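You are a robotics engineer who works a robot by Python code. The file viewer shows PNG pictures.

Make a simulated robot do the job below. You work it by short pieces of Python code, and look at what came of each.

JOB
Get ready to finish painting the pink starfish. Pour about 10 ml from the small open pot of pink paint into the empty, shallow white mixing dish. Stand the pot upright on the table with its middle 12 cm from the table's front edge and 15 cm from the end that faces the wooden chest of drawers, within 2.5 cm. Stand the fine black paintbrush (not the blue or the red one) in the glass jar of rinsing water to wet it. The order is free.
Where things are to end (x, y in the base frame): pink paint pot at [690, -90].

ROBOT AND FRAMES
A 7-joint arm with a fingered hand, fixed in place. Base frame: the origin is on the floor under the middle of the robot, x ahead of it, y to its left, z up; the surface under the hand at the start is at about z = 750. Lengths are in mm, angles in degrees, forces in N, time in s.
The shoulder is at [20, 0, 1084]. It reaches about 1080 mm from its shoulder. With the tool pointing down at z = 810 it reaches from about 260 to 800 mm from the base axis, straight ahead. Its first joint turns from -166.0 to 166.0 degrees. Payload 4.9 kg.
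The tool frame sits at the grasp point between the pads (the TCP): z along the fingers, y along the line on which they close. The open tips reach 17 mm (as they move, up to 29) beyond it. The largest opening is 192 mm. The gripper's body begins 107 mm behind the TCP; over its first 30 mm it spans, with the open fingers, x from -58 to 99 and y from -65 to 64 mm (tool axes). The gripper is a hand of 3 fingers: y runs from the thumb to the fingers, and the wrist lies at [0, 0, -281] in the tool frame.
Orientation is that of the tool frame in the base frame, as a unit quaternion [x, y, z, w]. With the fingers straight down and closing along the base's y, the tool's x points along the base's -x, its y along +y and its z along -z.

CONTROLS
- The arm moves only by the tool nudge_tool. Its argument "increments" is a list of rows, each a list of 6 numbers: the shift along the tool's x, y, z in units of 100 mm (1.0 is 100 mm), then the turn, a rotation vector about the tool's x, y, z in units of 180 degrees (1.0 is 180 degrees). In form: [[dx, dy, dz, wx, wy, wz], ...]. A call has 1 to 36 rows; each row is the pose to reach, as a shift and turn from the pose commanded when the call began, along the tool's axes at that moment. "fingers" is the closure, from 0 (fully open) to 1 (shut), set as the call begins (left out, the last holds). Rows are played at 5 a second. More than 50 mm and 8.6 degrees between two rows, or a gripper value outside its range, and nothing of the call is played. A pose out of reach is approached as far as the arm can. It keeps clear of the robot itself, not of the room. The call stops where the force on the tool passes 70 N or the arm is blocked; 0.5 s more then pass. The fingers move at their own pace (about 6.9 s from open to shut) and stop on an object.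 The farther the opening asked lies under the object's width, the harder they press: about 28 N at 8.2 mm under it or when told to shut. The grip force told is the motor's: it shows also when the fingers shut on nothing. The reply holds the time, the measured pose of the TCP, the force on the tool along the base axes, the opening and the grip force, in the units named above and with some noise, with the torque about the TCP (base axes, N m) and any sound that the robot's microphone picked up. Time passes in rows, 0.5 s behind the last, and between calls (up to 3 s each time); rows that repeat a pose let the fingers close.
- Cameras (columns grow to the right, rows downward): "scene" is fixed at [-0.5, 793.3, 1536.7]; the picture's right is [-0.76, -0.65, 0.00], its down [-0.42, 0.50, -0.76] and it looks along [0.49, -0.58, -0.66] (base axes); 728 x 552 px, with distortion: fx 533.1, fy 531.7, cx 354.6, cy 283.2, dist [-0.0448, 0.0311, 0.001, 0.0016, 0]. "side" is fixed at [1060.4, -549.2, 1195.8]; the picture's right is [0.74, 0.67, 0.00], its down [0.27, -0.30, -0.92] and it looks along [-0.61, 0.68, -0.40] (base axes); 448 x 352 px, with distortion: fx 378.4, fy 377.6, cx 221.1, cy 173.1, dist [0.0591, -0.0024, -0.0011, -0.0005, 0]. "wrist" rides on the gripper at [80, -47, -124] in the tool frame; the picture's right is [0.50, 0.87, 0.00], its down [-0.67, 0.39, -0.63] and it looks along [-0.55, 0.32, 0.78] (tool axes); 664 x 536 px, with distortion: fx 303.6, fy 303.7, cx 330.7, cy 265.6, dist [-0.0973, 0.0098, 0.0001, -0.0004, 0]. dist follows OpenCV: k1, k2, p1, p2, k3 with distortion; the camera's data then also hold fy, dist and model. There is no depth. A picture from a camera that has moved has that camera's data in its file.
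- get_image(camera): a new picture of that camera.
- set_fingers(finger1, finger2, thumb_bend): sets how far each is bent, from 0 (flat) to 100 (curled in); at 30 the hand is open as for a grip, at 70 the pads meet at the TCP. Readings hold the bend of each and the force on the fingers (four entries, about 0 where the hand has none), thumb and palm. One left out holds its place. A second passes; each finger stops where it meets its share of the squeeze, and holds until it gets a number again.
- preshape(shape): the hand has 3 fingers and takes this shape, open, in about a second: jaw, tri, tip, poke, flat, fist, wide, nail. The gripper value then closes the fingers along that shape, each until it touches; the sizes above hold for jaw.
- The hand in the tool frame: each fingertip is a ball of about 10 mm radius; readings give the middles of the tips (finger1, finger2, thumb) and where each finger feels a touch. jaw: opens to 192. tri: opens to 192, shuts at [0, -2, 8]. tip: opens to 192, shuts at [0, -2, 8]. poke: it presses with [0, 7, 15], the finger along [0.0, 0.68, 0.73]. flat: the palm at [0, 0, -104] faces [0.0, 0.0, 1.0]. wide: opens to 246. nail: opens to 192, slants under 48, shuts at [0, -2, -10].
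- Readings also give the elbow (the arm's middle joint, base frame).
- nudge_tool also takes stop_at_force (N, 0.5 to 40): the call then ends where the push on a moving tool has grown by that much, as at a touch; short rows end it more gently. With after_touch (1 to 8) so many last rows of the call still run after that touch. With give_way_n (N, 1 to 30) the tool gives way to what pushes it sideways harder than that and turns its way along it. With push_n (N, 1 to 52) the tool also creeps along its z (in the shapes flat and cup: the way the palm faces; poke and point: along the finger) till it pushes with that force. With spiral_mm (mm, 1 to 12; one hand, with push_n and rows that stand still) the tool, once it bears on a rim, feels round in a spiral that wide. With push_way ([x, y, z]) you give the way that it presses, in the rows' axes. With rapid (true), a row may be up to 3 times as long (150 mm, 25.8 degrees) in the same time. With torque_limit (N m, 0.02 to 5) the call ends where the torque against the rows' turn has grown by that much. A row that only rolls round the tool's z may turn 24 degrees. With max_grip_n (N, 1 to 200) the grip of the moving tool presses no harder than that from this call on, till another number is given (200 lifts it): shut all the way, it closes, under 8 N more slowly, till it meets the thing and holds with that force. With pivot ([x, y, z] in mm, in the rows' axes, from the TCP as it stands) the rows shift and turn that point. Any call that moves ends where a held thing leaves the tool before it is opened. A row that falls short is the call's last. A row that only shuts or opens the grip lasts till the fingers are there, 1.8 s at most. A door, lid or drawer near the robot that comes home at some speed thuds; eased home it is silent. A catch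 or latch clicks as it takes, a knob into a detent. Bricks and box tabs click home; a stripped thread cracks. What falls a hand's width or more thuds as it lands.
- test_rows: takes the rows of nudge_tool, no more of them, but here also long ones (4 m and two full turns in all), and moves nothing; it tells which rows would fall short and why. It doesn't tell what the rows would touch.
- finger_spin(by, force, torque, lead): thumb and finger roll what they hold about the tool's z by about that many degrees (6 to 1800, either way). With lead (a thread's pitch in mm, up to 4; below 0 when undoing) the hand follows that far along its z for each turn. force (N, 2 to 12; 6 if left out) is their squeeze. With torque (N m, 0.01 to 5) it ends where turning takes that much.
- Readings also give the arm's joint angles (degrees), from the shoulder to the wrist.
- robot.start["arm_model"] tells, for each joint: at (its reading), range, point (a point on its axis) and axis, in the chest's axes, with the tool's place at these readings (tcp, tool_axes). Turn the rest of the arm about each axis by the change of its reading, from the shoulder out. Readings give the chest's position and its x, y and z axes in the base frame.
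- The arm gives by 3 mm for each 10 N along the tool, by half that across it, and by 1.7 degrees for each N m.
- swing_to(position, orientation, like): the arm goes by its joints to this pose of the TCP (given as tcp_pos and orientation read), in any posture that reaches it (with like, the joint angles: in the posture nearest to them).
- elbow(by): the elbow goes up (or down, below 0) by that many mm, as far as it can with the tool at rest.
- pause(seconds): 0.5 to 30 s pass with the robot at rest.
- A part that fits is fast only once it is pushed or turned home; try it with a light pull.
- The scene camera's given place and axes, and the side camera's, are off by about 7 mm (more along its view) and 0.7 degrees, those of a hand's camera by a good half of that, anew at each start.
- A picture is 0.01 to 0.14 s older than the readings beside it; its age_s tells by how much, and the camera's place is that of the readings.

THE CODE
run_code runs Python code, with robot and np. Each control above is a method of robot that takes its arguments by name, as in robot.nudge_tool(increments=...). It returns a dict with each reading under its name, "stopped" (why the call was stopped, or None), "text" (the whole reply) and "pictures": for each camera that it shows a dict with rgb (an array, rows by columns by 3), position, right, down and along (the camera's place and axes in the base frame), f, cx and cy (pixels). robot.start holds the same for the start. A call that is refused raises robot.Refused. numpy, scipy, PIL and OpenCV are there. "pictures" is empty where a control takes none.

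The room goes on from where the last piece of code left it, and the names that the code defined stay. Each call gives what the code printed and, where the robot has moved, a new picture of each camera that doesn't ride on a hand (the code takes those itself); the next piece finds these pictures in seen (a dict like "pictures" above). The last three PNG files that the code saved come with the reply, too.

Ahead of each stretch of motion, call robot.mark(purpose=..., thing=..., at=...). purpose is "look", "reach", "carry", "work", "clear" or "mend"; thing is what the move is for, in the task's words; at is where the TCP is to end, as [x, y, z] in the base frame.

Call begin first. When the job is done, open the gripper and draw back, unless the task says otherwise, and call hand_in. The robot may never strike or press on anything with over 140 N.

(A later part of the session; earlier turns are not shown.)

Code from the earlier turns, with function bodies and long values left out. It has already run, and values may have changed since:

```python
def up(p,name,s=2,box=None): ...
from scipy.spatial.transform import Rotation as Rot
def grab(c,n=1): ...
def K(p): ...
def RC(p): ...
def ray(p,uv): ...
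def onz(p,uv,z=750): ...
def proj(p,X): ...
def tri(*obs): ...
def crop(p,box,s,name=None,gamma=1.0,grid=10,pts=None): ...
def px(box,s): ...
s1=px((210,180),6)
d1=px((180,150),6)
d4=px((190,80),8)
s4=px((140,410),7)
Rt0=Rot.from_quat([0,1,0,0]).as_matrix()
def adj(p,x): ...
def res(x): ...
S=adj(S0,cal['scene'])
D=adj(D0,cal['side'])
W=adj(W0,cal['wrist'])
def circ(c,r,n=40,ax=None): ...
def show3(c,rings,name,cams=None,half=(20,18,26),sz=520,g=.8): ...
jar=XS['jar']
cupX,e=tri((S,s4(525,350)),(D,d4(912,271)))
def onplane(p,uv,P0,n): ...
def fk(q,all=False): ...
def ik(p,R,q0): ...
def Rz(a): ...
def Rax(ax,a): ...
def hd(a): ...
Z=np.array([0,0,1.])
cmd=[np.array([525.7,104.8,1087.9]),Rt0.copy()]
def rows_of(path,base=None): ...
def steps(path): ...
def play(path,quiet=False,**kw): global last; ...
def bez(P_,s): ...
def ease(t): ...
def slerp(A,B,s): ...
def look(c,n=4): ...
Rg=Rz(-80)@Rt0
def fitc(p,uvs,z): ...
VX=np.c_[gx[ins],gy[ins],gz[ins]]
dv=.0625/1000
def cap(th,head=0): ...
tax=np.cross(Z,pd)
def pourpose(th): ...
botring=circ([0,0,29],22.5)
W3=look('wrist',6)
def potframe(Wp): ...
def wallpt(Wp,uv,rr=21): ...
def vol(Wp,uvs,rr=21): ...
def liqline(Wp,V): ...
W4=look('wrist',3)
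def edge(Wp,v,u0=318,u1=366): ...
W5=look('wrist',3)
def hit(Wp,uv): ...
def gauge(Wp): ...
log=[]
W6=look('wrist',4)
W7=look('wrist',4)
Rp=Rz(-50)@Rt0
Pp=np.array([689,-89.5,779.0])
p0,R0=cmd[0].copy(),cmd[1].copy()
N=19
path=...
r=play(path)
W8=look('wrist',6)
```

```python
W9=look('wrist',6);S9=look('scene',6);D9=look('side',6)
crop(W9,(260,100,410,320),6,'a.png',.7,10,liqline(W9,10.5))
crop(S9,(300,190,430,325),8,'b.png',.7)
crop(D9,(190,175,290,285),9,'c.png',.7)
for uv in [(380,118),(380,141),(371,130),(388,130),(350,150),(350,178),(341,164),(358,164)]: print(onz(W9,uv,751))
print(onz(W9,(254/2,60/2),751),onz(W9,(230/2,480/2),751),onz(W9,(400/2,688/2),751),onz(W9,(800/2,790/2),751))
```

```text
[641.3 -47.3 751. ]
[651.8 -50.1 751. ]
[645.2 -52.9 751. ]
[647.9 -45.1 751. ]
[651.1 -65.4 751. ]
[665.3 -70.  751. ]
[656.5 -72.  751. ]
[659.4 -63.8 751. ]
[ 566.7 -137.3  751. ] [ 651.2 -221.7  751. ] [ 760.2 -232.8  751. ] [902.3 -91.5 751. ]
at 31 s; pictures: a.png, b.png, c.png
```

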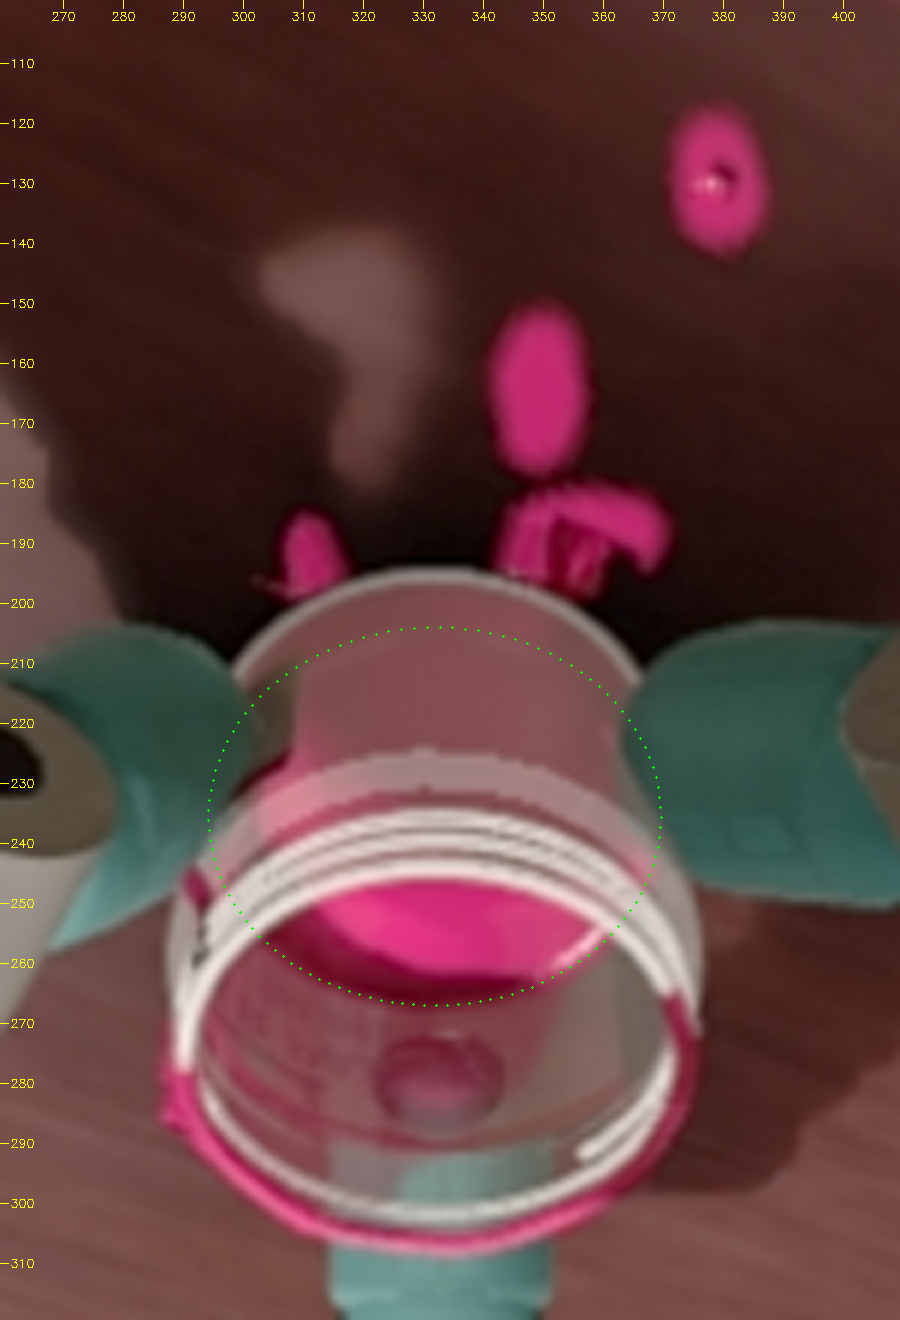

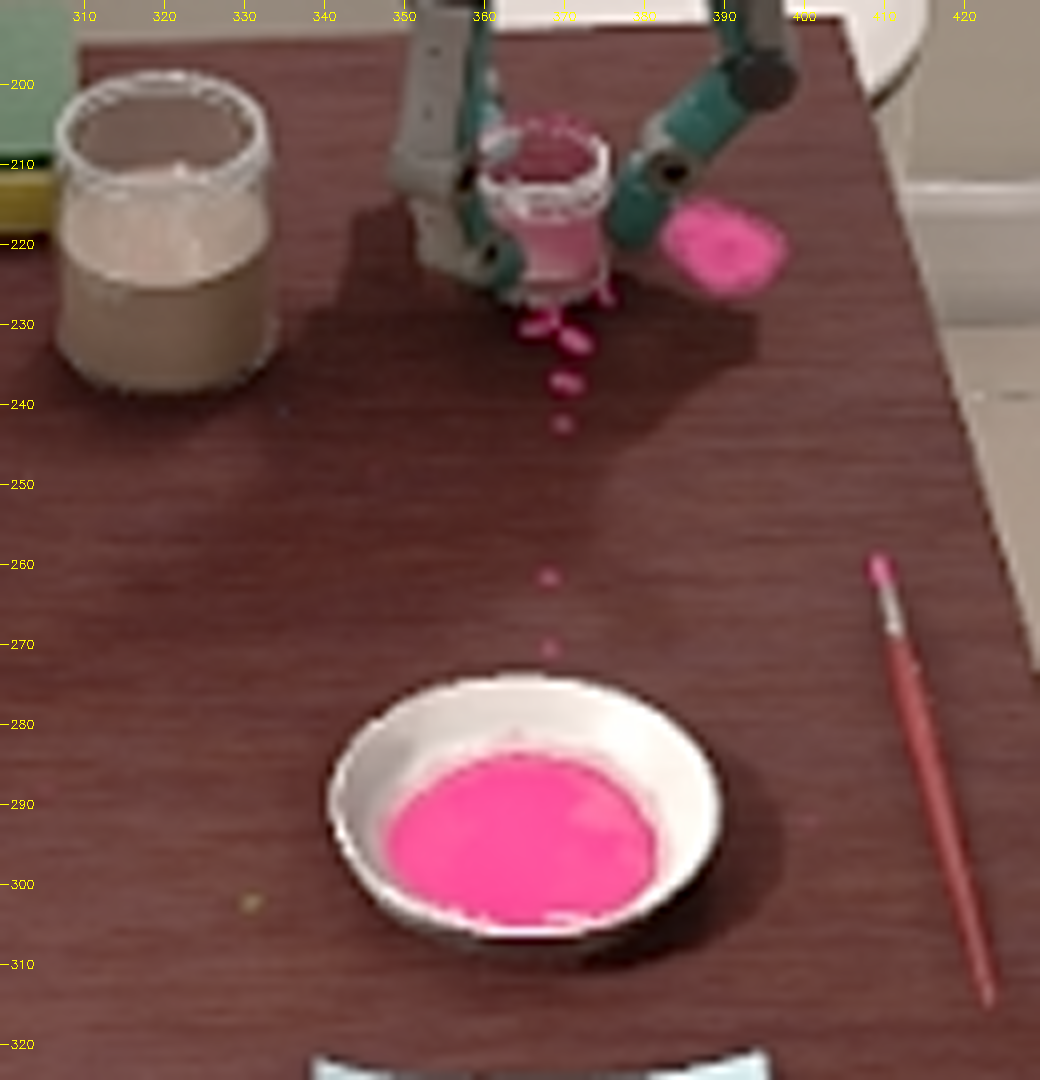

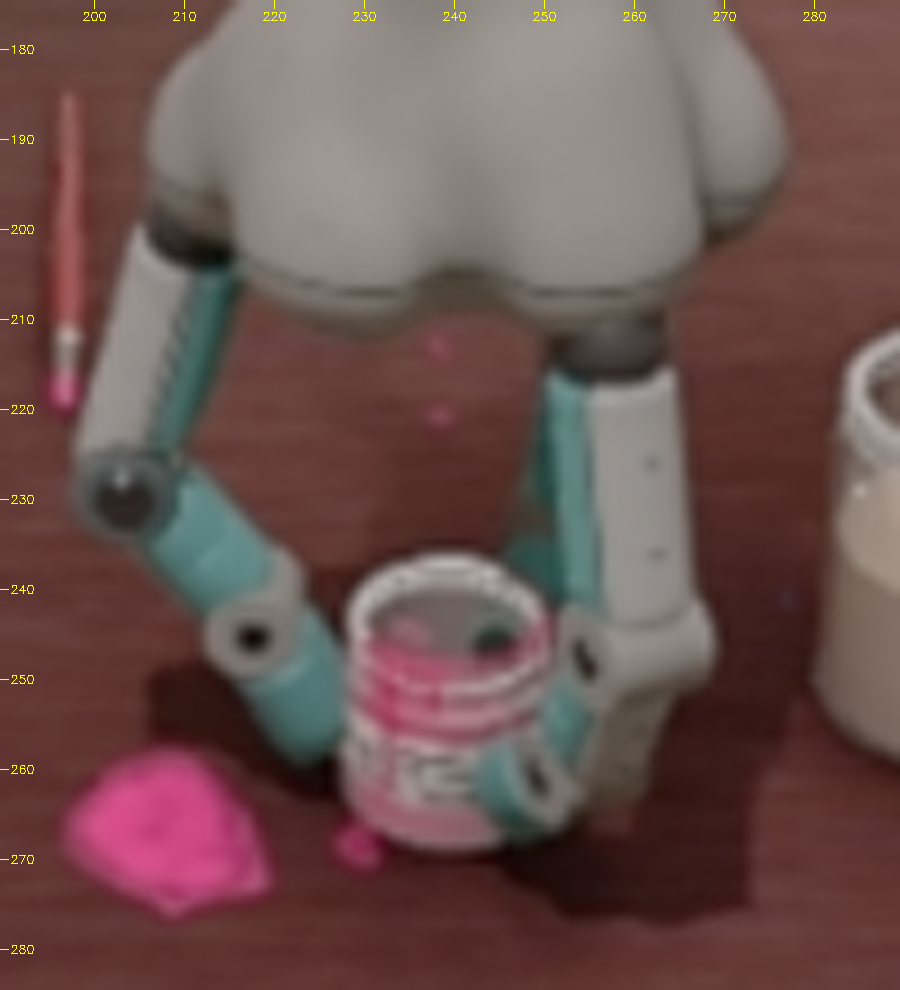

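```python
Tm=np.array(last['tcp_pos']);Rm=Rot.from_quat(last['orientation']).as_matrix()
def fj(Wp,f,items):
    er1=Rm@np.array(f);n1=np.cross(Rm[:,2],er1);sg=np.sign((Wp['position']-Tm)@n1)
    for uv,off in items:
        X=onplane(Wp,uv,Tm+n1*sg*off,n1)-Tm;print(round(X@er1,1),round(X@Rm[:,2],1),end=' | ')
    print()
fj(W9,[.866,.5,0],[((500,248),10),((421.5,212),8.5)]);fj(W9,[0,-1,0],[((161.5,243.5),10),((258,225.5),8.5)])
d5=px((190,175),9);fj(D9,[0,-1,0],[(d5(190,240),10),(d5(123,494),10),(d5(252,637),9),(d5(310,722),0)])
print('sponge',[onz(D,d1(*a),751)[:2] for a in [(940,950),(1175,945),(845,735)]],tri((S,s1(447,178)),(D,d1(1065,641))),tri((S,s1(598,62)),(D,d1(945,866))))
print('box',onz(D,(375.5,157),751),onz(D,(341.5,127),751),tri((S,(91.5,327)),(D,(385,94.5))))
print('fan',onz(D,(315,111),765),'pen',onz(D,d4(520,381),755),onz(D,d4(800,379),755))
print('rag',[onz(W,a,755)[:2] for a in [(315,231),(270,242),(240,275),(342,270)]],'orange lid',onz(S,s1(565,1035),762))
print('lamp',onz(S,(124,284),785),onz(W,(375,348),785))
# black brush
tipB=tri((S,s4(572,472)),(D,d4(835,115)))[0]
for a in [d4(852,168),d4(866,230),d4(879,285)]: print(tri((S,s4(572,473)),(D,a)))
w7=px((580,170),8)
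for a in [w7(520,464),w7(668,486)]: print(tri((S,s4(572,473)),(W,a)))
crop(S9,(205,462,240,495),24,'a.png',.6);crop(D,(285,88,325,122),24,'b.png',.8)
```

```text
65.0 -51.1 | 48.6 -12.1 | 
66.3 -49.3 | 40.2 -16.0 | 
53.0 -109.3 | 67.3 -51.6 | 41.7 -17.3 | 30.1 9.9 | 
sponge [array([877.8, -75. ]), array([922.9, -31. ]), array([815.6, -11.2])] (array([859.8,  33.8, 782.8]), [array([-0.2, -0.1]), array([-0.2,  0. ])]) (array([877.3, -77.5, 780.8]), [array([0.1, 0. ]), array([ 0.2, -0. ])])
box [664.2 622.7 751. ] [434.6 859.5 751. ] (array([660. , 619.2, 949.9]), [array([-0.5, -0.3]), array([-0.3,  0.2])])
fan [254.7 967.7 765. ] pen [179.6 623.5 755. ] [283.5 716.8 755. ]
rag [array([711.6, 178.4]), array([773.5, 118.3]), array([877.9,  97. ]), array([764.5, 266.6])] orange lid [501.6 332.8 762. ]
lamp [910.1 458.1 785. ] [907.9 444.  785. ]
(array([352.9, 632.6, 885.8]), [array([-0.7, -0.2]), array([-0.2,  0.1])])
(array([366.4, 626.4, 861. ]), [array([-0.6, -0.1]), array([-0.2,  0.1])])
(array([378.4, 620.9, 839.1]), [array([-0.6, -0.1]), array([-0.2,  0.1])])
(array([384.6, 618.2, 828.4]), [array([-0.7, -0.3]), array([ 0.2, -0.6])])
(array([371.7, 623.5, 850.5]), [array([-0.2, -0.1]), array([ 0.1, -0.2])])
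at 31 s; pictures: a.png, b.png
```

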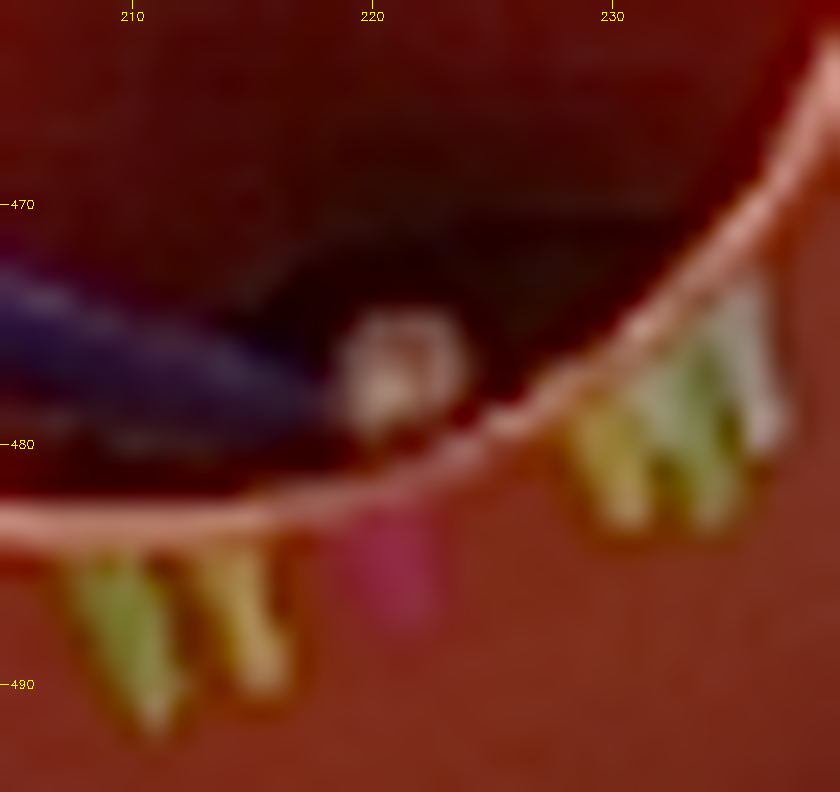

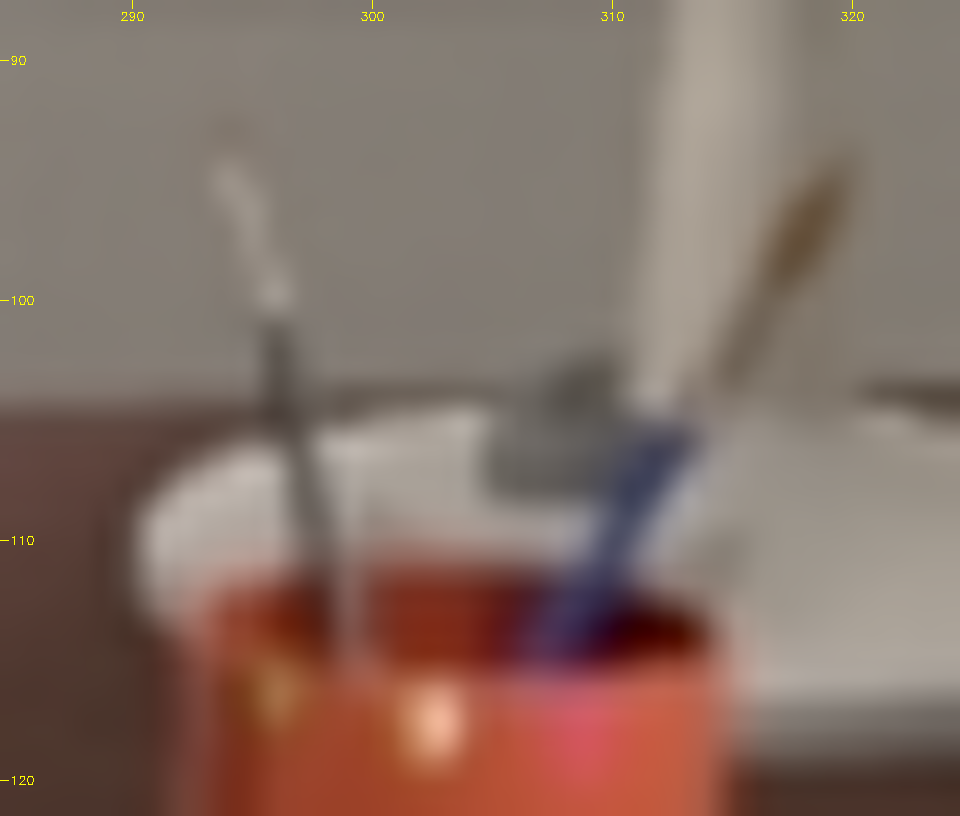

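```python
FR=[10,28,48,106];J2=np.array([[56,-47],[66,-50],[75,-53],[86.4,-56.7]]);J3=np.array([[29,-12],[45,-14],[63,-15],[100.7,-18.2]])
FD=[np.array([.866,.5,0]),np.array([-.866,.5,0]),np.array([0,-1.,0])]
def hand(rt):
    P_=[];Rr=[]
    j2=[np.interp(rt,FR,J2[:,k]) for k in (0,1)];j3=np.array([np.interp(rt,FR,J3[:,k]) for k in (0,1)])
    for i,f in enumerate(FD):
        ch=[((rt,7.3),9.5),(j3+([3,1.5] if i<2 else [-3,-1.5]),11),(j2,12.5),((53,-107),13)]
        for (a,ra),(b_,rb) in zip(ch,ch[1:]):
            for t in np.linspace(0,1,8,endpoint=False):
                q=np.array(a)*(1-t)+np.array(b_)*t;P_.append(f*q[0]+[0,0,q[1]]);Rr.append(ra*(1-t)+rb*t)
        P_.append(f*40+[0,0,-125]);Rr.append(27)
    for q,r_ in [([0,0,-150],48),([0,0,-200],38),([0,0,-240],45),([0,0,-281],62),([85,-50,-132],22)]: P_.append(np.array(q,float));Rr.append(r_)
    return np.array(P_),np.array(Rr)
def dtube(X,c,ri,ro,zt):
    rr=np.linalg.norm(X[:,:2]-c[:2],axis=1);dr=np.maximum(np.maximum(ri-rr,rr-ro),0);return np.hypot(dr,np.maximum(X[:,2]-zt,0))
def dseg(X,a,b_):
    d=b_-a;t=np.clip((X-a)@d/(d@d),0,1);return np.linalg.norm(X-a-t[:,None]*d,axis=1)
blueT=np.array([420.6,677.5,909.9]);blueF=np.array([407.9,654.7,872.]);blueB=blueT+(blueF-blueT)*4
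cup=cupX.copy()
bdir=S['position']-tipB;bdir/=np.linalg.norm(bdir);rimB=tipB+bdir*(851-tipB[2])/bdir[2]
def cuppose(phi,gam,s,sg):
    e1=np.cross(bdir,Z);e1/=np.linalg.norm(e1)   # horizontal, azimuth 65
    e2=np.cross(bdir,e1)
    zp=np.cos(np.radians(phi))*e1+np.sin(np.radians(phi))*e2;g=np.radians(gam)
    z=zp*np.cos(g)+bdir*np.sin(g);x=sg*(bdir*np.cos(g)-zp*np.sin(g));R=np.c_[x,np.cross(z,x),z]
    return rimB+bdir*s-R@np.array([0,-3.8,7.3]),R
def clr(p,R,rts=(15,22)):
    o=[]
    for rt in rts:
        H,Rr=hand(rt);X=p+H@R.T
        o.append([(dtube(X,cup,36.5,39.5,851)-Rr).min(),(dseg(X,blueT,blueB)-Rr-4.5).min(),(X[:,2]-Rr).min()-751])
    return np.min(o,axis=0)
for sg in (1,-1):
  for gam in (0,15):
    for phi in (-20,0,20,40,60,90):
        for s in range(10,70):
            p,R=cuppose(phi,gam,s,sg);c_=clr(p,R)
            if c_[0]>=3: break
        q,e=min([ik(p,R,np.array([-50,30,30,80,j5,j6,j7])) for j5,j6,j7 in [(-90,50,90),(-90,50,-90)]],key=lambda t:t[1])
        print(sg,gam,phi,'s',s,c_,'az/pitch',np.degrees([np.arctan2(R[1,2],R[0,2]),-np.arcsin(R[2,2])]),q,round(e,1))
```

```text
1 0 -20 s 49 [ 3.4 38.3 31.1] az/pitch [ 48.3 -10.1] [-79.   30.9  48.5  78.9  30.6 -81.4  49.5] 0.0
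1 0 0 s 46 [ 3.5 32.5 79.4] az/pitch [65.6 -0. ] [-69.2  17.2  55.3  86.7   3.8 -69.1  57.7] 0.0
1 0 20 s 40 [  3.2  23.8 102.2] az/pitch [82.9 10.1] [-56.7  12.4  54.7  89.3 -30.6 -59.   72.5] 0.0
1 0 40 s 35 [  3.5  14.8 103.5] az/pitch [101.3  19.3] [-45.7  21.6  40.8  89.5 -68.  -57.1  92.9] 0.0
1 0 60 s 33 [  3.4   6.  100.6] az/pitch [121.7  26.5] [ -39.9   37.    25.    80.4 -100.8  -64.4  115.2] 0.0
1 0 90 s 40 [  3.7  -5.9 101.5] az/pitch [155.6  31. ] [-46.5  75.6   2.6  22.4  55.5 100.5 -19.1] 0.0
1 15 -20 s 66 [  3.6  42.9 -16.6] az/pitch [ 56.2 -23.1] [-75.4  35.7  55.6  69.   17.7 -94.4  51.9] 0.0
1 15 0 s 64 [ 3.3 35.7 30.9] az/pitch [ 73.5 -12.8] [-65.2  23.6  60.5  77.7  -8.1 -84.8  60.7] 0.0
1 15 20 s 57 [ 3.2 24.5 73.8] az/pitch [90.3 -3. ] [-53.   21.9  55.1  82.7 -38.4 -76.9  73.5] 0.0
1 15 40 s 51 [  3.1  13.5 101. ] az/pitch [107.6   5.6] [-43.5  30.4  41.3  82.6 -68.7 -73.9  90.6] 0.0
1 15 60 s 50 [  3.9   5.1 100. ] az/pitch [126.   12.1] [-38.9  44.4  26.3  73.8 -94.7 -78.5 111. ] 0.0
1 15 90 s 61 [  3.3  -7.6 103.1] az/pitch [155.6  16. ] [-44.   90.4  -6.2  13.2  70.4 108.4 -13.7] 0.1
-1 0 -20 s 37 [ 3.5 33.1 17.1] az/pitch [ 48.3 -10.1] [ -63.3    9.8   95.    47.7 -164.    73.6   53.2] 2.9
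-1 0 0 s 37 [ 3.4 35.4 54.6] az/pitch [65.6 -0. ] [ -69.4   18.9   55.7   85.3    4.1  -70.  -122.4] 0.0
-1 0 20 s 40 [ 3.1 36.7 68.2] az/pitch [82.9 10.1] [ -57.4   12.4   55.1   89.4  -29.5  -59.3 -108.1] 0.0
-1 0 40 s 47 [ 3.2 38.1 86. ] az/pitch [101.3  19.3] [-46.8  19.4  41.3  91.2 -66.9 -56.6 -87.4] 0.0
-1 0 60 s 49 [ 3.  30.6 99. ] az/pitch [121.7  26.5] [ -40.7   34.    25.7   83.  -100.2  -63.9  -64.9] 0.0
-1 0 90 s 41 [  3.3  -4.2 102.3] az/pitch [155.6  31. ] [-46.4  73.5   0.   29.8  55.   98.9 158.4] 0.0
-1 15 -20 s 42 [  3.4  29.3 -40.8] az/pitch [ 56.2 -23.1] [ -64.6   73.5  -11.6  111.4 -164.   106.5   59.5] 42.8
-1 15 0 s 42 [ 3.2 31.   8.1] az/pitch [ 73.5 -12.8] [ -64.5   27.5   60.8   74.8   -8.7  -86.2 -119.3] 0.0
-1 15 20 s 46 [ 3.2 35.4 58.3] az/pitch [90.3 -3. ] [ -53.    23.5   55.7   81.7  -38.2  -77.8 -107.2] 0.0
-1 15 40 s 56 [ 3.4 41.8 77.6] az/pitch [107.6   5.6] [-44.2  29.   42.   83.8 -67.9 -73.9 -90. ] 0.0
-1 15 60 s 65 [ 3.5 33.7 94.5] az/pitch [126.   12.1] [-39.6  41.2  27.3  76.4 -94.1 -78.1 -69.4] 0.0
-1 15 90 s 61 [ 3.1 -2.9 86.9] az/pitch [155.6  16. ] [ -39.8   76.9    2.6   42.1 -117.7 -102.2  -38.4] 0.0
at 31 s; pictures: none, as the robot has not moved
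```

```python
H15,R15=hand(14)
def jarpose(az,tilt,psi,gam,sg,dt,tip):
    # brush top leans toward azimuth az by tilt; psi turns the hand about the brush
    b=-(np.cos(np.radians(tilt))*Z+np.sin(np.radians(tilt))*hd(az))
    zp=Rax(b,psi)@(np.cos(np.radians(tilt))*hd(az)-np.sin(np.radians(tilt))*Z);g=np.radians(gam)
    z=zp*np.cos(g)+b*np.sin(g);x=sg*(b*np.cos(g)-zp*np.sin(g));R=np.c_[x,np.cross(z,x),z]
    return np.array(tip)-b*dt-R@np.array([0,-3.8,7.3]),R
for gam,dt in ((0,44),(0,36),(15,42),(15,34)):
  for tilt in (15,25,33):
    best=None
    for psi in (-60,-30,0,30,60):
      for off in (-22,-15,-8,0):
        if off+73*np.tan(np.radians(tilt))>26: continue
        for zt in range(785,850):
            p,R=jarpose(0,tilt,psi,gam,1,dt,[jar[0]+off,jar[1],zt])
            if (dtube(p+H15@R.T,jar,27.5,34,828)-R15).min()>=3: break
        if best is None or zt<best[0]: best=(zt,psi,off)
    print(gam,dt,tilt,best)
```

```text
0 44 15 (818, -60, -22)
0 44 25 (817, -60, -22)
0 44 33 (816, -60, -22)
0 36 15 (824, -60, -22)
0 36 25 (822, -60, -22)
0 36 33 (821, -60, -22)
15 42 15 (813, -60, -22)
15 42 25 (812, -60, -22)
15 42 33 (811, -60, -22)
15 34 15 (820, -60, -22)
15 34 25 (819, -60, -22)
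15 34 33 (817, -60, -22)
at 31 s; pictures: none, as the robot has not moved
```

```python
p0=cmd[0].copy();U=np.array([675,-65,880.])
path=[(p0,Rp),(p0,Rp)]+[(bez([p0,p0+[0,0,70],U],ease(i/7)),Rp) for i in range(1,8)]
robot.mark(purpose='clear',thing='pink paint pot',at=U.tolist())
r=play(path,quiet=True,fingers=0.5)
pg,Rb=cuppose(38,-10,36,1);pre=pg-Rb[:,2]*55;print(pg,pre,np.degrees([np.arctan2(Rb[1,2],Rb[0,2]),-np.arcsin(Rb[2,2])]))
robot.mark(purpose='reach',thing='fine black paintbrush',at=pre.tolist())
r=robot.preshape(shape='nail');print(r['text'])
Wa=look('wrist',3);crop(Wa,(180,150,480,450),3,'b.png',.8,50)
N=27
path=[(bez([U,U+[-60,130,70],pre-Rb[:,2]*110,pre],ease(i/N)),slerp(Rp,Rb,ease((i-2)/(N-5)))) for i in range(1,N+1)]
print(steps(path),np.min([clr(p,R,(max(106-i*2.75,29),)) for i,(p,R) in enumerate(path)],axis=0))
t=robot.test_rows(increments=rows_of(path))['text'];print(t)
if 'every row is in reach' in t:
    r=play(path,fingers=0.82)
    Wb=look('wrist',6);crop(Wb,(0,0,664,536),2,'a.png',1,50)
```

```text
err [ 0.8  0.  -0.1] [-0.26, -0.01, -0.05]
[358.1 625.6 886.8] [362.1 576.9 912.1] [94.6 27.5]
time: 35.1
tcp_pos: [675.9, -65.2, 879.7]
orientation: [0.421, 0.907, -0.001, 0.0]
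force: [-0.1, -0.1, 0.2]
wrist_torque: [-0.01, -0.04, 0.02]
finger_gap: 183.5
finger_force: 0.1
shape: nail
bend: [30.0, 30.0, 32.0]
finger forces: [0.1, 0.1, 0.1, 0.0, 0.1, 0.1]
fingertips: [[90.8, 52.7, 8.1], [-91.8, 52.9, 8.0], [0.2, -105.0, 8.2]]
joint angles: [-0.3, 33.3, 16.6, 67.7, -0.2, 62.4, -39.7]
elbow: [282.8, 0.7, 1320.8]
chest position: [0.6, 0.8, 1083.8]
chest axes: [[1.0, 0.0004, -0.0001], [-0.0004, 1.0, 0.0], [0.0001, 0.0, 1.0]]
(np.float64(49.76681965658078), np.float64(4.285361918530124)) [ 30.7  63.5 113. ]
every row is in reach
fingertips at the last pose, as now bent (base frame): [[362.0, 633.0, 1003.0], [452.0, 565.0, 857.0], [269.0, 554.0, 866.0]]
time: 41.0
tcp_pos: [358.9, 576.4, 912.4]
orientation: [0.417, 0.747, 0.43, -0.289]
force: [0.0, -0.6, -0.1]
wrist_torque: [0.01, 0.0, 0.0]
finger_gap: 35.3
finger_force: 0.1
shape: nail
bend: [69.0, 69.0, 56.0]
finger forces: [0.0, 0.0, 0.0, 0.0, 0.1, 0.1]
fingertips: [[22.8, 13.8, -11.3], [-22.2, 13.4, -11.1], [0.3, -27.7, -10.3]]
joint angles: [-41.8, 15.3, 30.4, 88.4, 93.2, 45.0, -62.9]
elbow: [170.9, 135.1, 1356.0]
joints allow a turn about the tool's z of: [240.0, -120.0]
chest position: [0.5, 0.9, 1083.8]
chest axes: [[1.0, 0.0004, 0.0], [-0.0004, 1.0, -0.0001], [0.0, 0.0001, 1.0]]
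err [-3.2 -0.5  0.3] [-0.17, 0.24, -0.02]
at 41 s; pictures: scene, side, b.png, a.png
```

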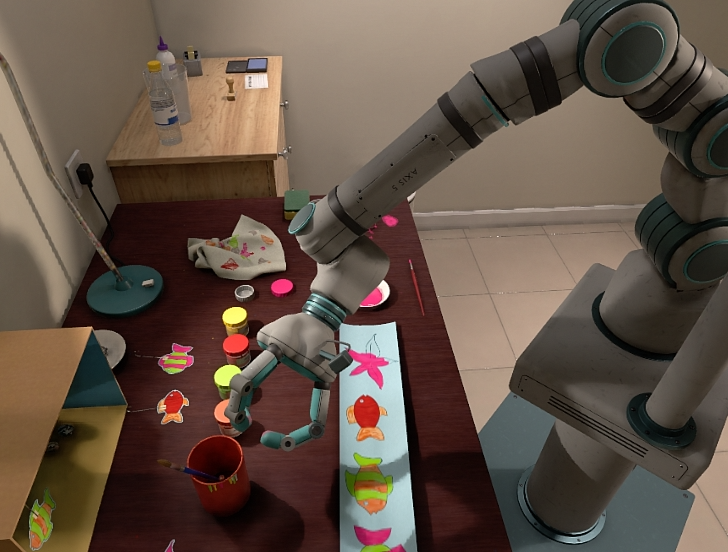

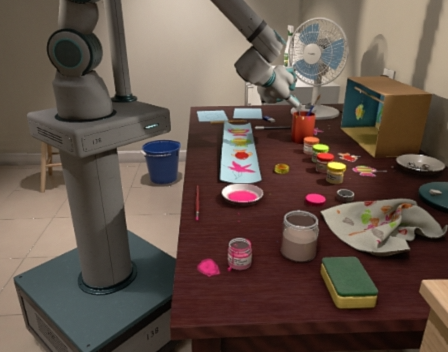

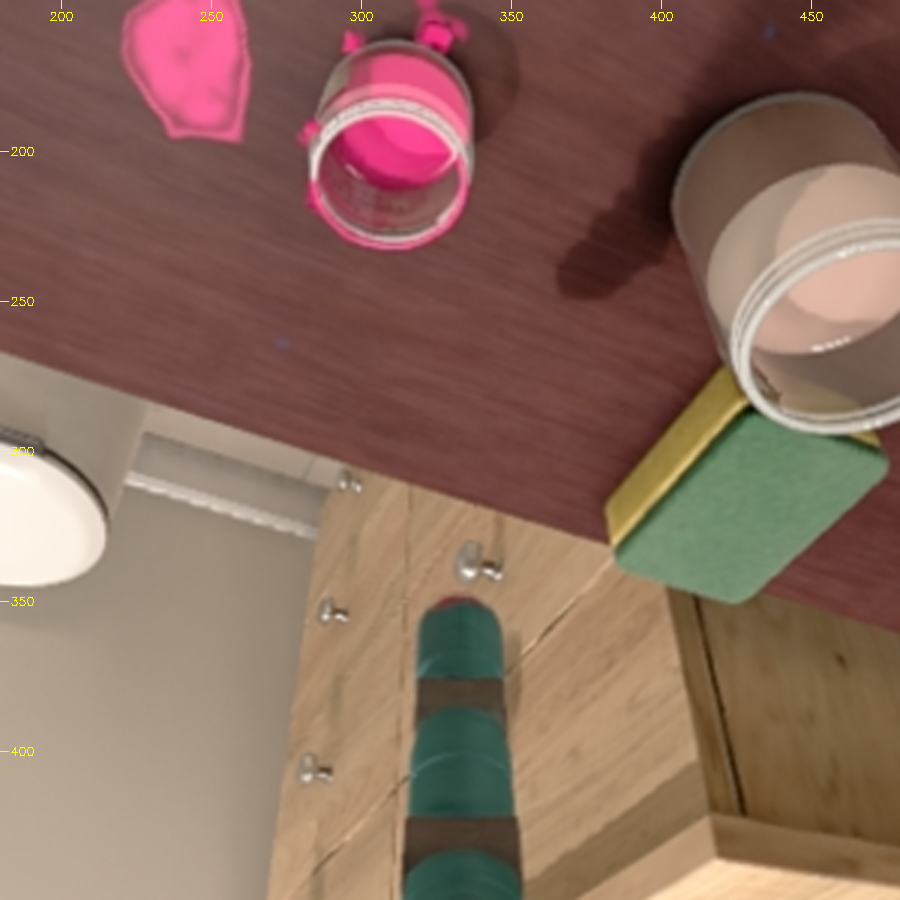

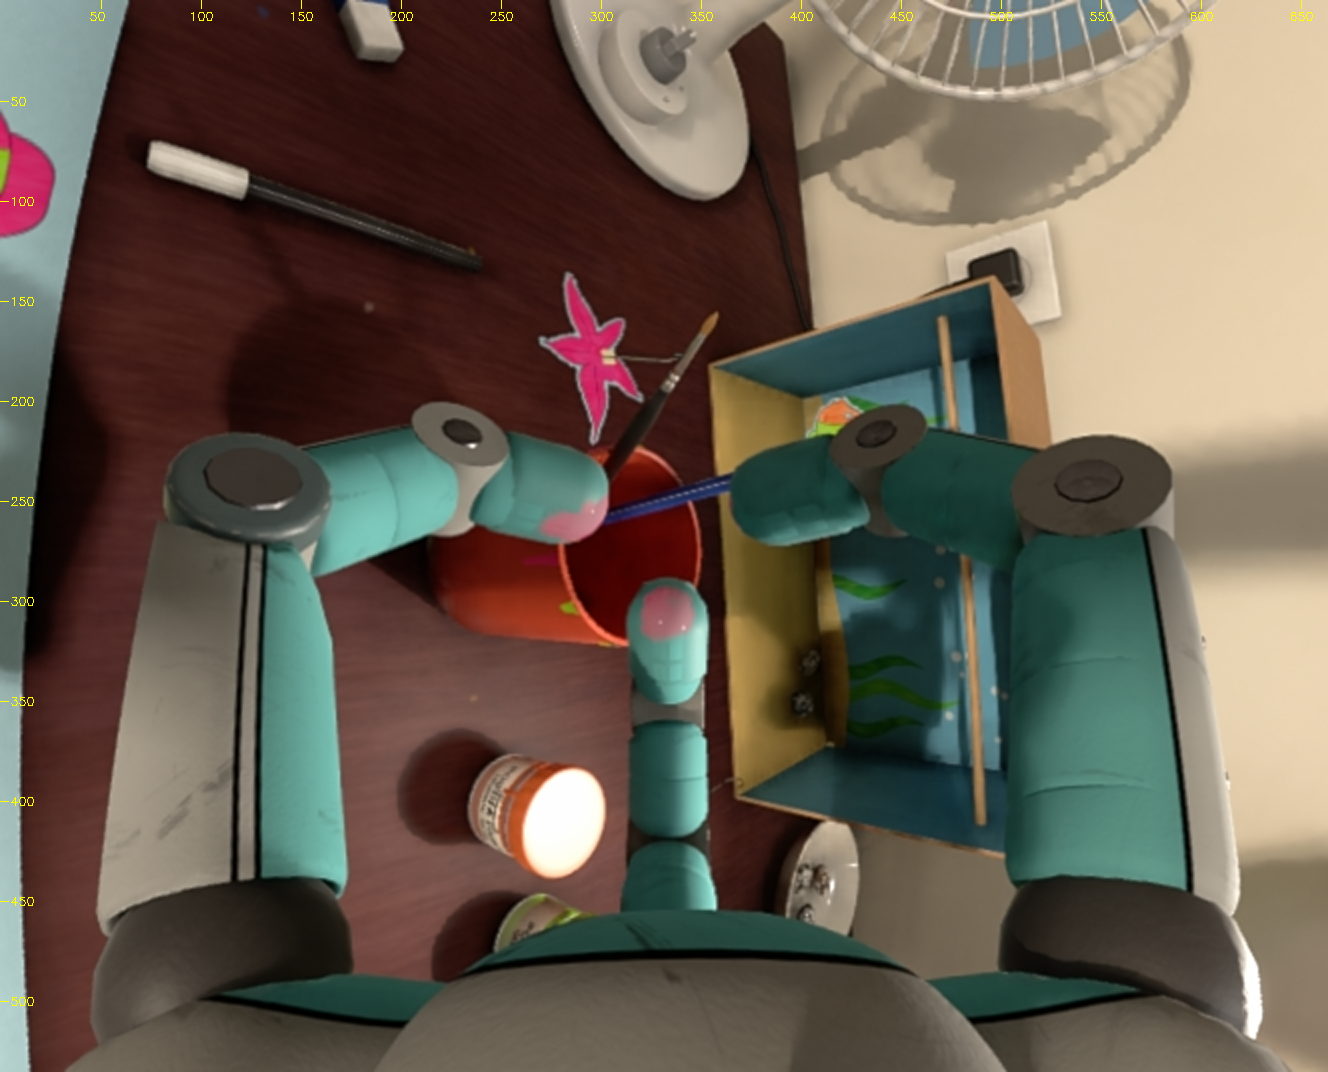

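```python
Wb2=look('wrist',8);Sb=look('scene',6);Db=look('side',6)
print(Wb['position'],Wb2['position'])
crop(Wb2,(270,145,380,330),7,'a.png',.6,10,np.vstack([proj(Wb2,[rimB+bdir*s for s in range(-20,80,10)]),proj(Wb2,circ(cup,38.5,60))]))
crop(Sb,(205,340,345,495),8,'b.png',.7)
crop(Wb2,(190,185,480,365),5,'c.png',.7,20)
```

```text
[ 290.2  485.7 1014.3] [ 290.2  485.7 1014.3]
at 41 s; pictures: a.png, b.png, c.png
```

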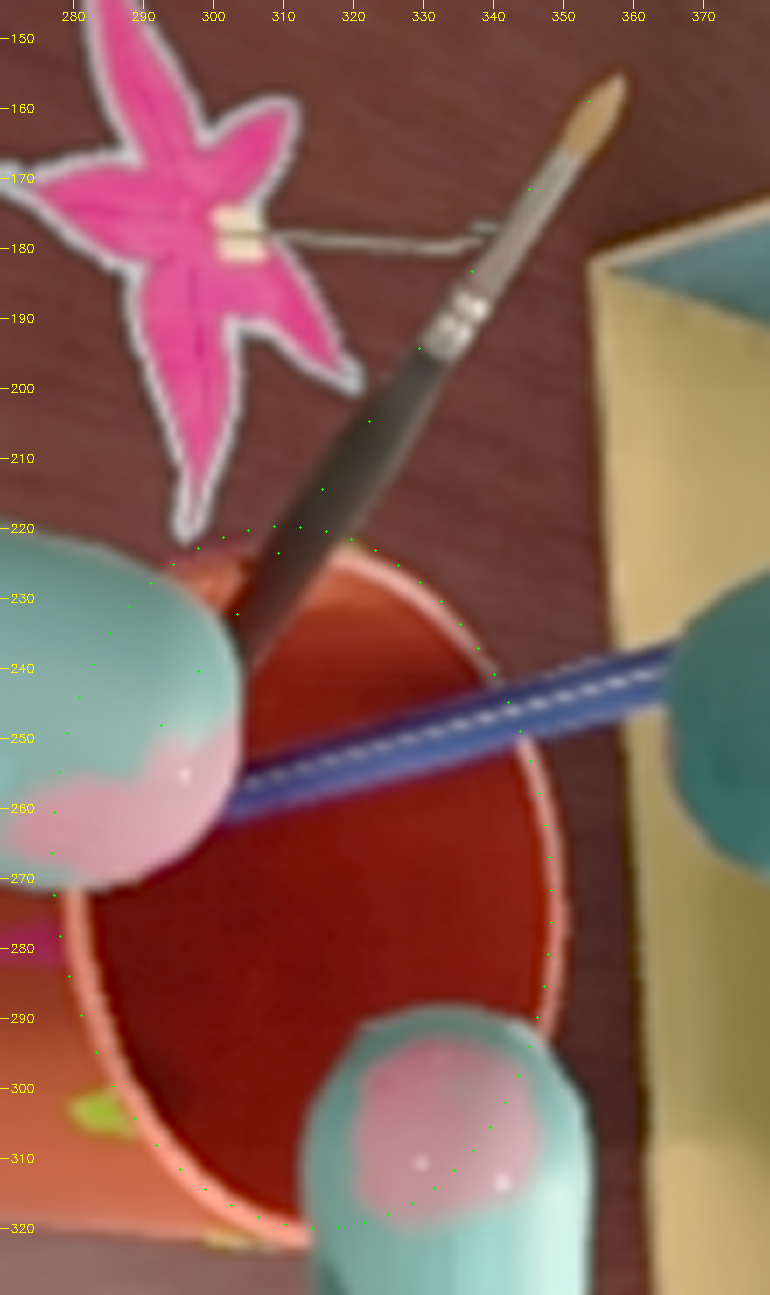

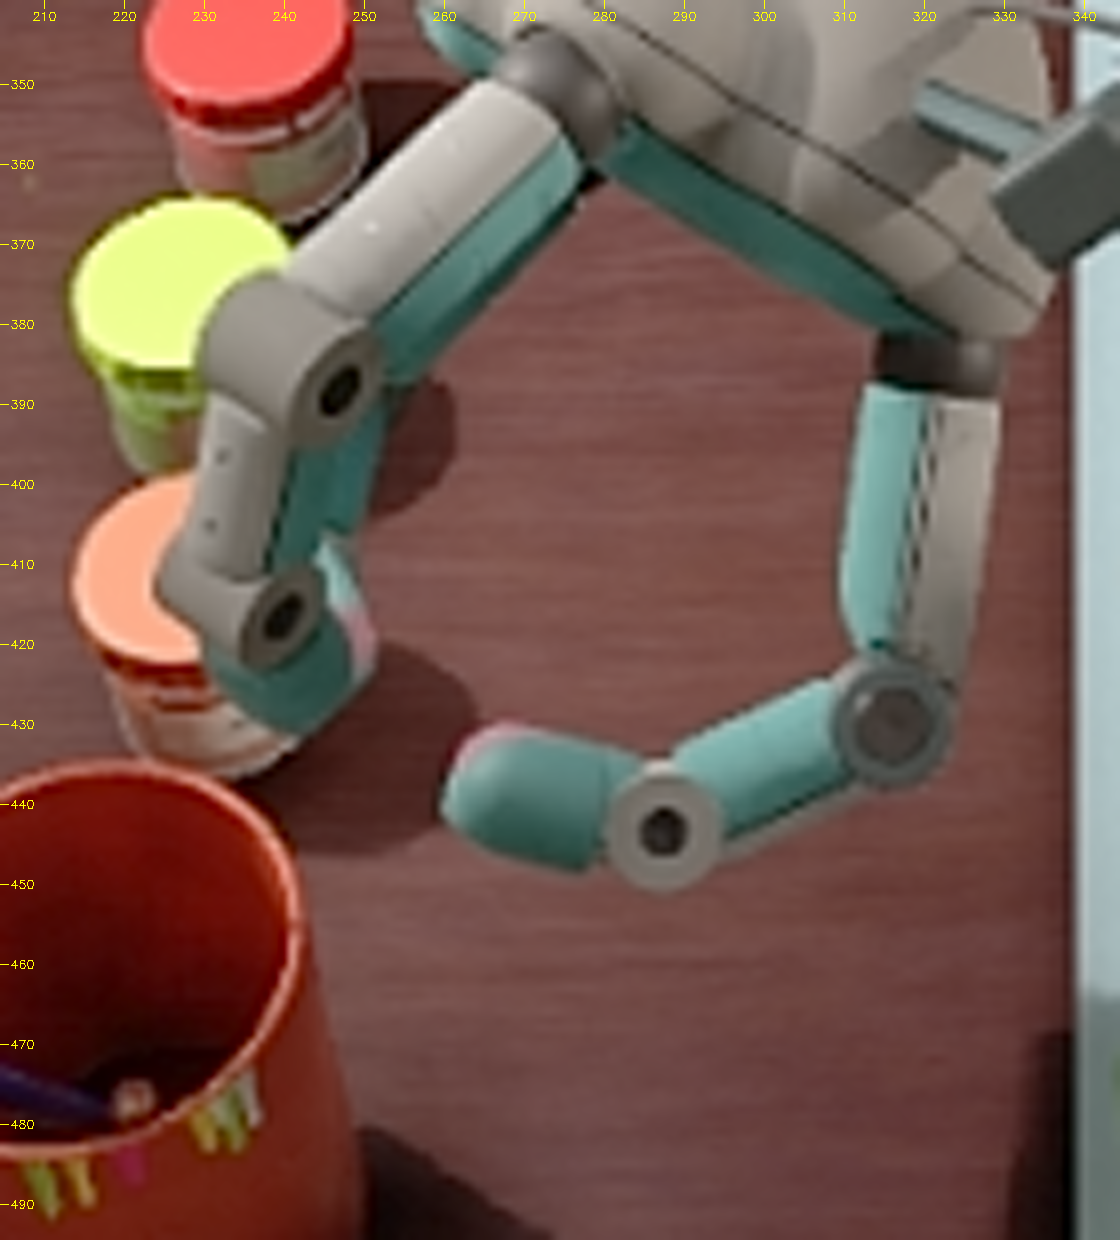

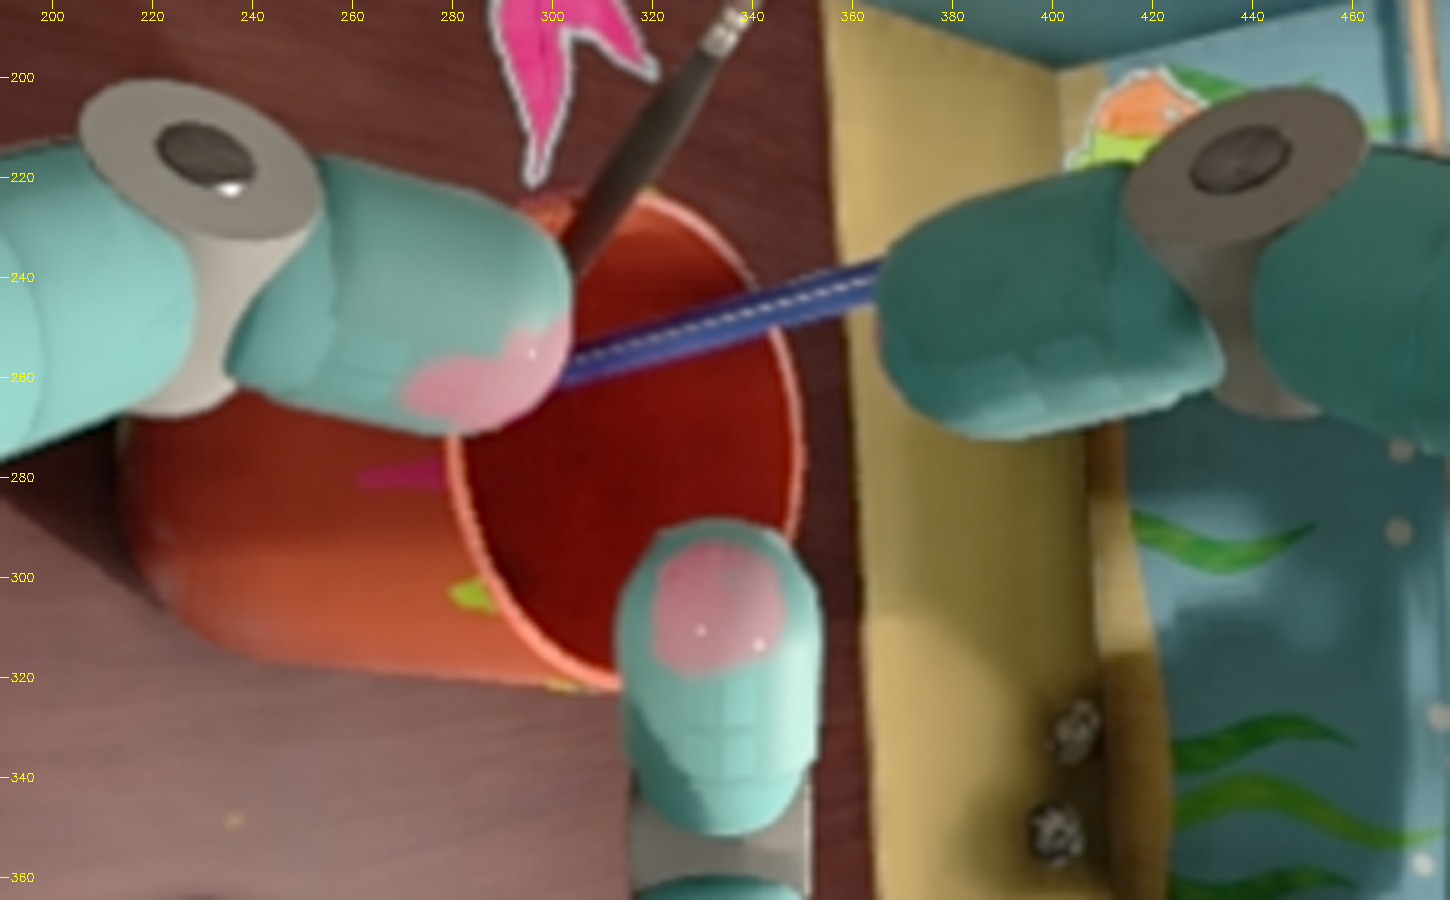

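```python
Tm=np.array(last['tcp_pos']);Rm=Rot.from_quat(last['orientation']).as_matrix()
print('cam in tool',Rm.T@(Wb2['position']-Tm),'fk',fk(np.array(last['joint angles']))[0])
wa=px((270,145),7);sb=px((205,340),8);wc=px((190,185),5)
for nm,f,a,b_ in [('t3',2,sb(662,831),wc(205,155)),('t2',2,sb(886,725),(253/2-.5,476/2-.5)),('f3',0,sb(284,616),wc(1241,160)),('f2',0,sb(339,390),(1089/2-.5,481/2-.5))]:
    X,e=tri((Sb,a),(Wb2,b_));Xt=Rm.T@(X-Tm);n=np.cross([0,0,1],FD[f]);print(nm,'r',round(Xt@FD[f],1),'off',round(Xt@n,1),'z',round(Xt[2],1),e)
for a in [(622,75),(570,158),(437,352),(350,475),(298,552),(250,625)]:
    X,e=tri((Sb,sb(134,1100)),(Wb2,wa(*a)));print(X,e,'s',round((X-rimB)@bdir,1))
rimpts=[wa(*a) for a in [(340,553),(420,590),(490,675),(540,790),(560,900),(548,1020),(76,900),(95,1030),(150,1150),(230,1220),(300,1240)]]
for z in (849,851,853):print(z,fitc(Wb2,rimpts,z),fitc(Sb,[s4(*a) for a in [(550,179),(420,222),(335,350),(380,482),(490,518),(620,480),(712,330),(670,220)]],z))
```

```text
cam in tool [  79.9  -44.6 -122.3] fk [361.1 575.9 912.2]
t3 r 50.1 off 9.2 z -18.2 [array([-0.5, -0.3]), array([-2., -1.])]
t2 r 73.2 off 9.6 z -51.7 [array([-0.3, -0.1]), array([-1.6, -0.4])]
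f3 r 53.4 off -7.3 z -18.9 [array([-0.3, -0.7]), array([-1.8, -1.5])]
f2 r 76.4 off -8.3 z -53.0 [array([-0.1, -0.7]), array([-2.2, -2. ])]
[337.1 639.1 914.3] [array([-0.3, -0.3]), array([-0.7, -0.5])] s 73.6
[341.5 637.2 906.7] [array([-0.4, -0.4]), array([-0.9, -0.7])] s 64.7
[352.8 632.1 886.3] [array([-0.4, -0.4]), array([-1. , -0.7])] s 40.8
[360.9 628.4 871.4] [array([-0.4, -0.4]), array([-0.8, -0.6])] s 23.4
[366.4 625.9 861.3] [array([-0.4, -0.4]), array([-0.9, -0.6])] s 11.6
[372.1 623.4 851.2] [array([-0.4, -0.5]), array([-1. , -0.7])] s -0.3
849 (array([403.5, 613.5]), np.float64(38.76), np.float64(0.44)) (array([401.9, 611. ]), np.float64(38.13), np.float64(0.26))
851 (array([402.2, 612. ]), np.float64(38.29), np.float64(0.44)) (array([400.8, 611.5]), np.float64(38.02), np.float64(0.25))
853 (array([400.8, 610.4]), np.float64(37.82), np.float64(0.43)) (array([399.6, 612. ]), np.float64(37.9), np.float64(0.25))
at 41 s; pictures: none, as the robot has not moved
```

```python
FR=[10,27,36,48,106];J2=np.array([[65,-49],[75,-52.5],[77,-53],[77,-53],[86.4,-56.7]]);J3=np.array([[35,-18],[51.5,-18.5],[59,-18],[66,-16],[100.7,-18.2]]);TZ=[-10.3,-10.8,-8,0,8]
def hand(rt):
    P_=[];Rr=[]
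    j2=[np.interp(rt,FR,J2[:,k]) for k in (0,1)];j3=np.array([np.interp(rt,FR,J3[:,k]) for k in (0,1)])
    for i,f in enumerate(FD):
        ch=[((rt,np.interp(rt,FR,TZ)),10),(j3,11.5),(j2,13),((53,-107),13)]
        for (a,ra),(b_,rb) in zip(ch,ch[1:]):
            for t in np.linspace(0,1,8,endpoint=False):
                q=np.array(a)*(1-t)+np.array(b_)*t;P_.append(f*q[0]+[0,0,q[1]]);Rr.append(ra*(1-t)+rb*t)
        P_.append(f*40+[0,0,-125]);Rr.append(27)
    for q,r_ in [([0,0,-150],48),([0,0,-200],38),([0,0,-240],45),([0,0,-281],62),([85,-50,-132],22)]: P_.append(np.array(q,float));Rr.append(r_)
    return np.array(P_),np.array(Rr)
tipB=np.array([337.3,639.0,914.2]);rimB=np.array([372.2,623.3,851.3]);bdir=(tipB-rimB)/np.linalg.norm(tipB-rimB)
cup=np.array([401,611.5,852]);GP=np.array([0,-4.2,-10.5])
def cuppose(phi,gam,s,sg):
    e1=np.cross(bdir,Z);e1/=np.linalg.norm(e1);e2=np.cross(bdir,e1)
    zp=np.cos(np.radians(phi))*e1+np.sin(np.radians(phi))*e2;g=np.radians(gam)
    z=zp*np.cos(g)+bdir*np.sin(g);x=sg*(bdir*np.cos(g)-zp*np.sin(g));R=np.c_[x,np.cross(z,x),z]
    return rimB+bdir*s-R@GP,R
def clr(p,R,rts=(15,24)):
    o=[]
    for rt in rts:
        H,Rr=hand(rt);X=p+H@R.T
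        o.append([(dtube(X,cup,36.5,39.3,852)-Rr).min(),(dseg(X,blueT,blueB)-Rr-4.5).min(),(X[:,2]-Rr).min()-751])
    return np.min(o,axis=0)
for gam in (0,-8,-15):
    for phi in (30,40,50,60):
        for s in range(10,70):
            p,R=cuppose(phi,gam,s,1);c_=clr(p,R)
            if c_[0]>=3: break
        print(gam,phi,'s',s,c_,'az/pitch',np.degrees([np.arctan2(R[1,2],R[0,2]),-np.arcsin(R[2,2])]))
```

```text
0 30 s 48 [  3.7  13.3 103.3] az/pitch [92.  15.1]
0 40 s 46 [  3.7   7.8 102.5] az/pitch [101.4  19.5]
0 50 s 46 [  4.    3.2 102.5] az/pitch [111.3  23.5]
0 60 s 47 [  3.4  -0.2 102.5] az/pitch [121.7  26.8]
-8 30 s 40 [  3.1  16.  104.1] az/pitch [88.  22.1]
-8 40 s 39 [  3.9  11.1 103.4] az/pitch [97.6 26.7]
-8 50 s 38 [  3.7   5.8 101.6] az/pitch [107.9  30.9]
-8 60 s 38 [  3.2   0.5 100.2] az/pitch [118.9  34.4]
-15 30 s 33 [  3.7  17.4 100.7] az/pitch [84.2 28.2]
-15 40 s 30 [ 3.1 12.3 99. ] az/pitch [93.9 32.9]
-15 50 s 29 [ 3.1  7.6 97.5] az/pitch [104.5  37.3]
-15 60 s 30 [ 3.8  3.1 97.2] az/pitch [116.  41.]
at 41 s; pictures: none, as the robot has not moved
```

```python
pg,Rb2=cuppose(38,-11,36.5,1);p0,R0=cmd[0].copy(),cmd[1].copy();N=7
path=[(bez([p0,pg-Rb2[:,2]*30+Rb2[:,1]*3+[0,0,2],pg],ease(i/N)),slerp(R0,Rb2,ease(i/N))) for i in range(1,N+1)]
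print(pg,steps(path),np.min([clr(p,R,(27,)) for p,R in path],axis=0))
robot.mark(purpose='reach',thing='fine black paintbrush',at=pg.tolist())
r=play(path)
Wc=look('wrist',6);Sc=look('scene',6)
Tm=np.array(last['tcp_pos']);Rm=Rot.from_quat(last['orientation']).as_matrix()
crop(Wc,(230,170,430,360),6,'a.png',.6,10,proj(Wc,[rimB+bdir*s for s in range(-20,80,10)]))
crop(Sc,(150,390,310,530),8,'b.png',.7,10,proj(Sc,Tm+np.array(last['fingertips'])@Rm.T))
print([Rm.T@(rimB+bdir*s-Tm) for s in (23,36.5,50)])
```

```text
[357.9 641.5 879.2] (np.float64(15.448685205380452), np.float64(0.25277705348042073)) [  3.8  12.6 101.4]
time: 42.9
tcp_pos: [356.9, 641.4, 878.8]
orientation: [0.418, 0.751, 0.427, -0.281]
force: [-0.7, 0.0, -0.1]
wrist_torque: [0.0, -0.01, 0.01]
finger_gap: 35.3
finger_force: 0.0
shape: nail
bend: [69.0, 69.0, 56.0]
finger forces: [0.1, 0.0, 0.0, 0.1, 0.1, 0.1]
fingertips: [[22.8, 13.8, -11.3], [-22.2, 13.4, -11.1], [0.3, -27.7, -10.3]]
joint angles: [-47.3, 24.1, 29.9, 79.2, 95.7, 40.2, -62.0]
elbow: [185.1, 178.9, 1322.4]
joints allow a turn about the tool's z of: [240.0, -130.0]
chest position: [0.6, 0.9, 1083.8]
chest axes: [[1.0, 0.0004, 0.0], [-0.0004, 1.0, -0.0001], [0.0, 0.0001, 1.0]]
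err [-1.  -0.1 -0.4] [-0.03, 0.2, 0.03]
[array([-13.4,  -3.1,  -8.1]), array([ -0.1,  -3.2, -10.7]), array([ 13.1,  -3.2, -13.2])]
at 43 s; pictures: scene, side, a.png, b.png
```

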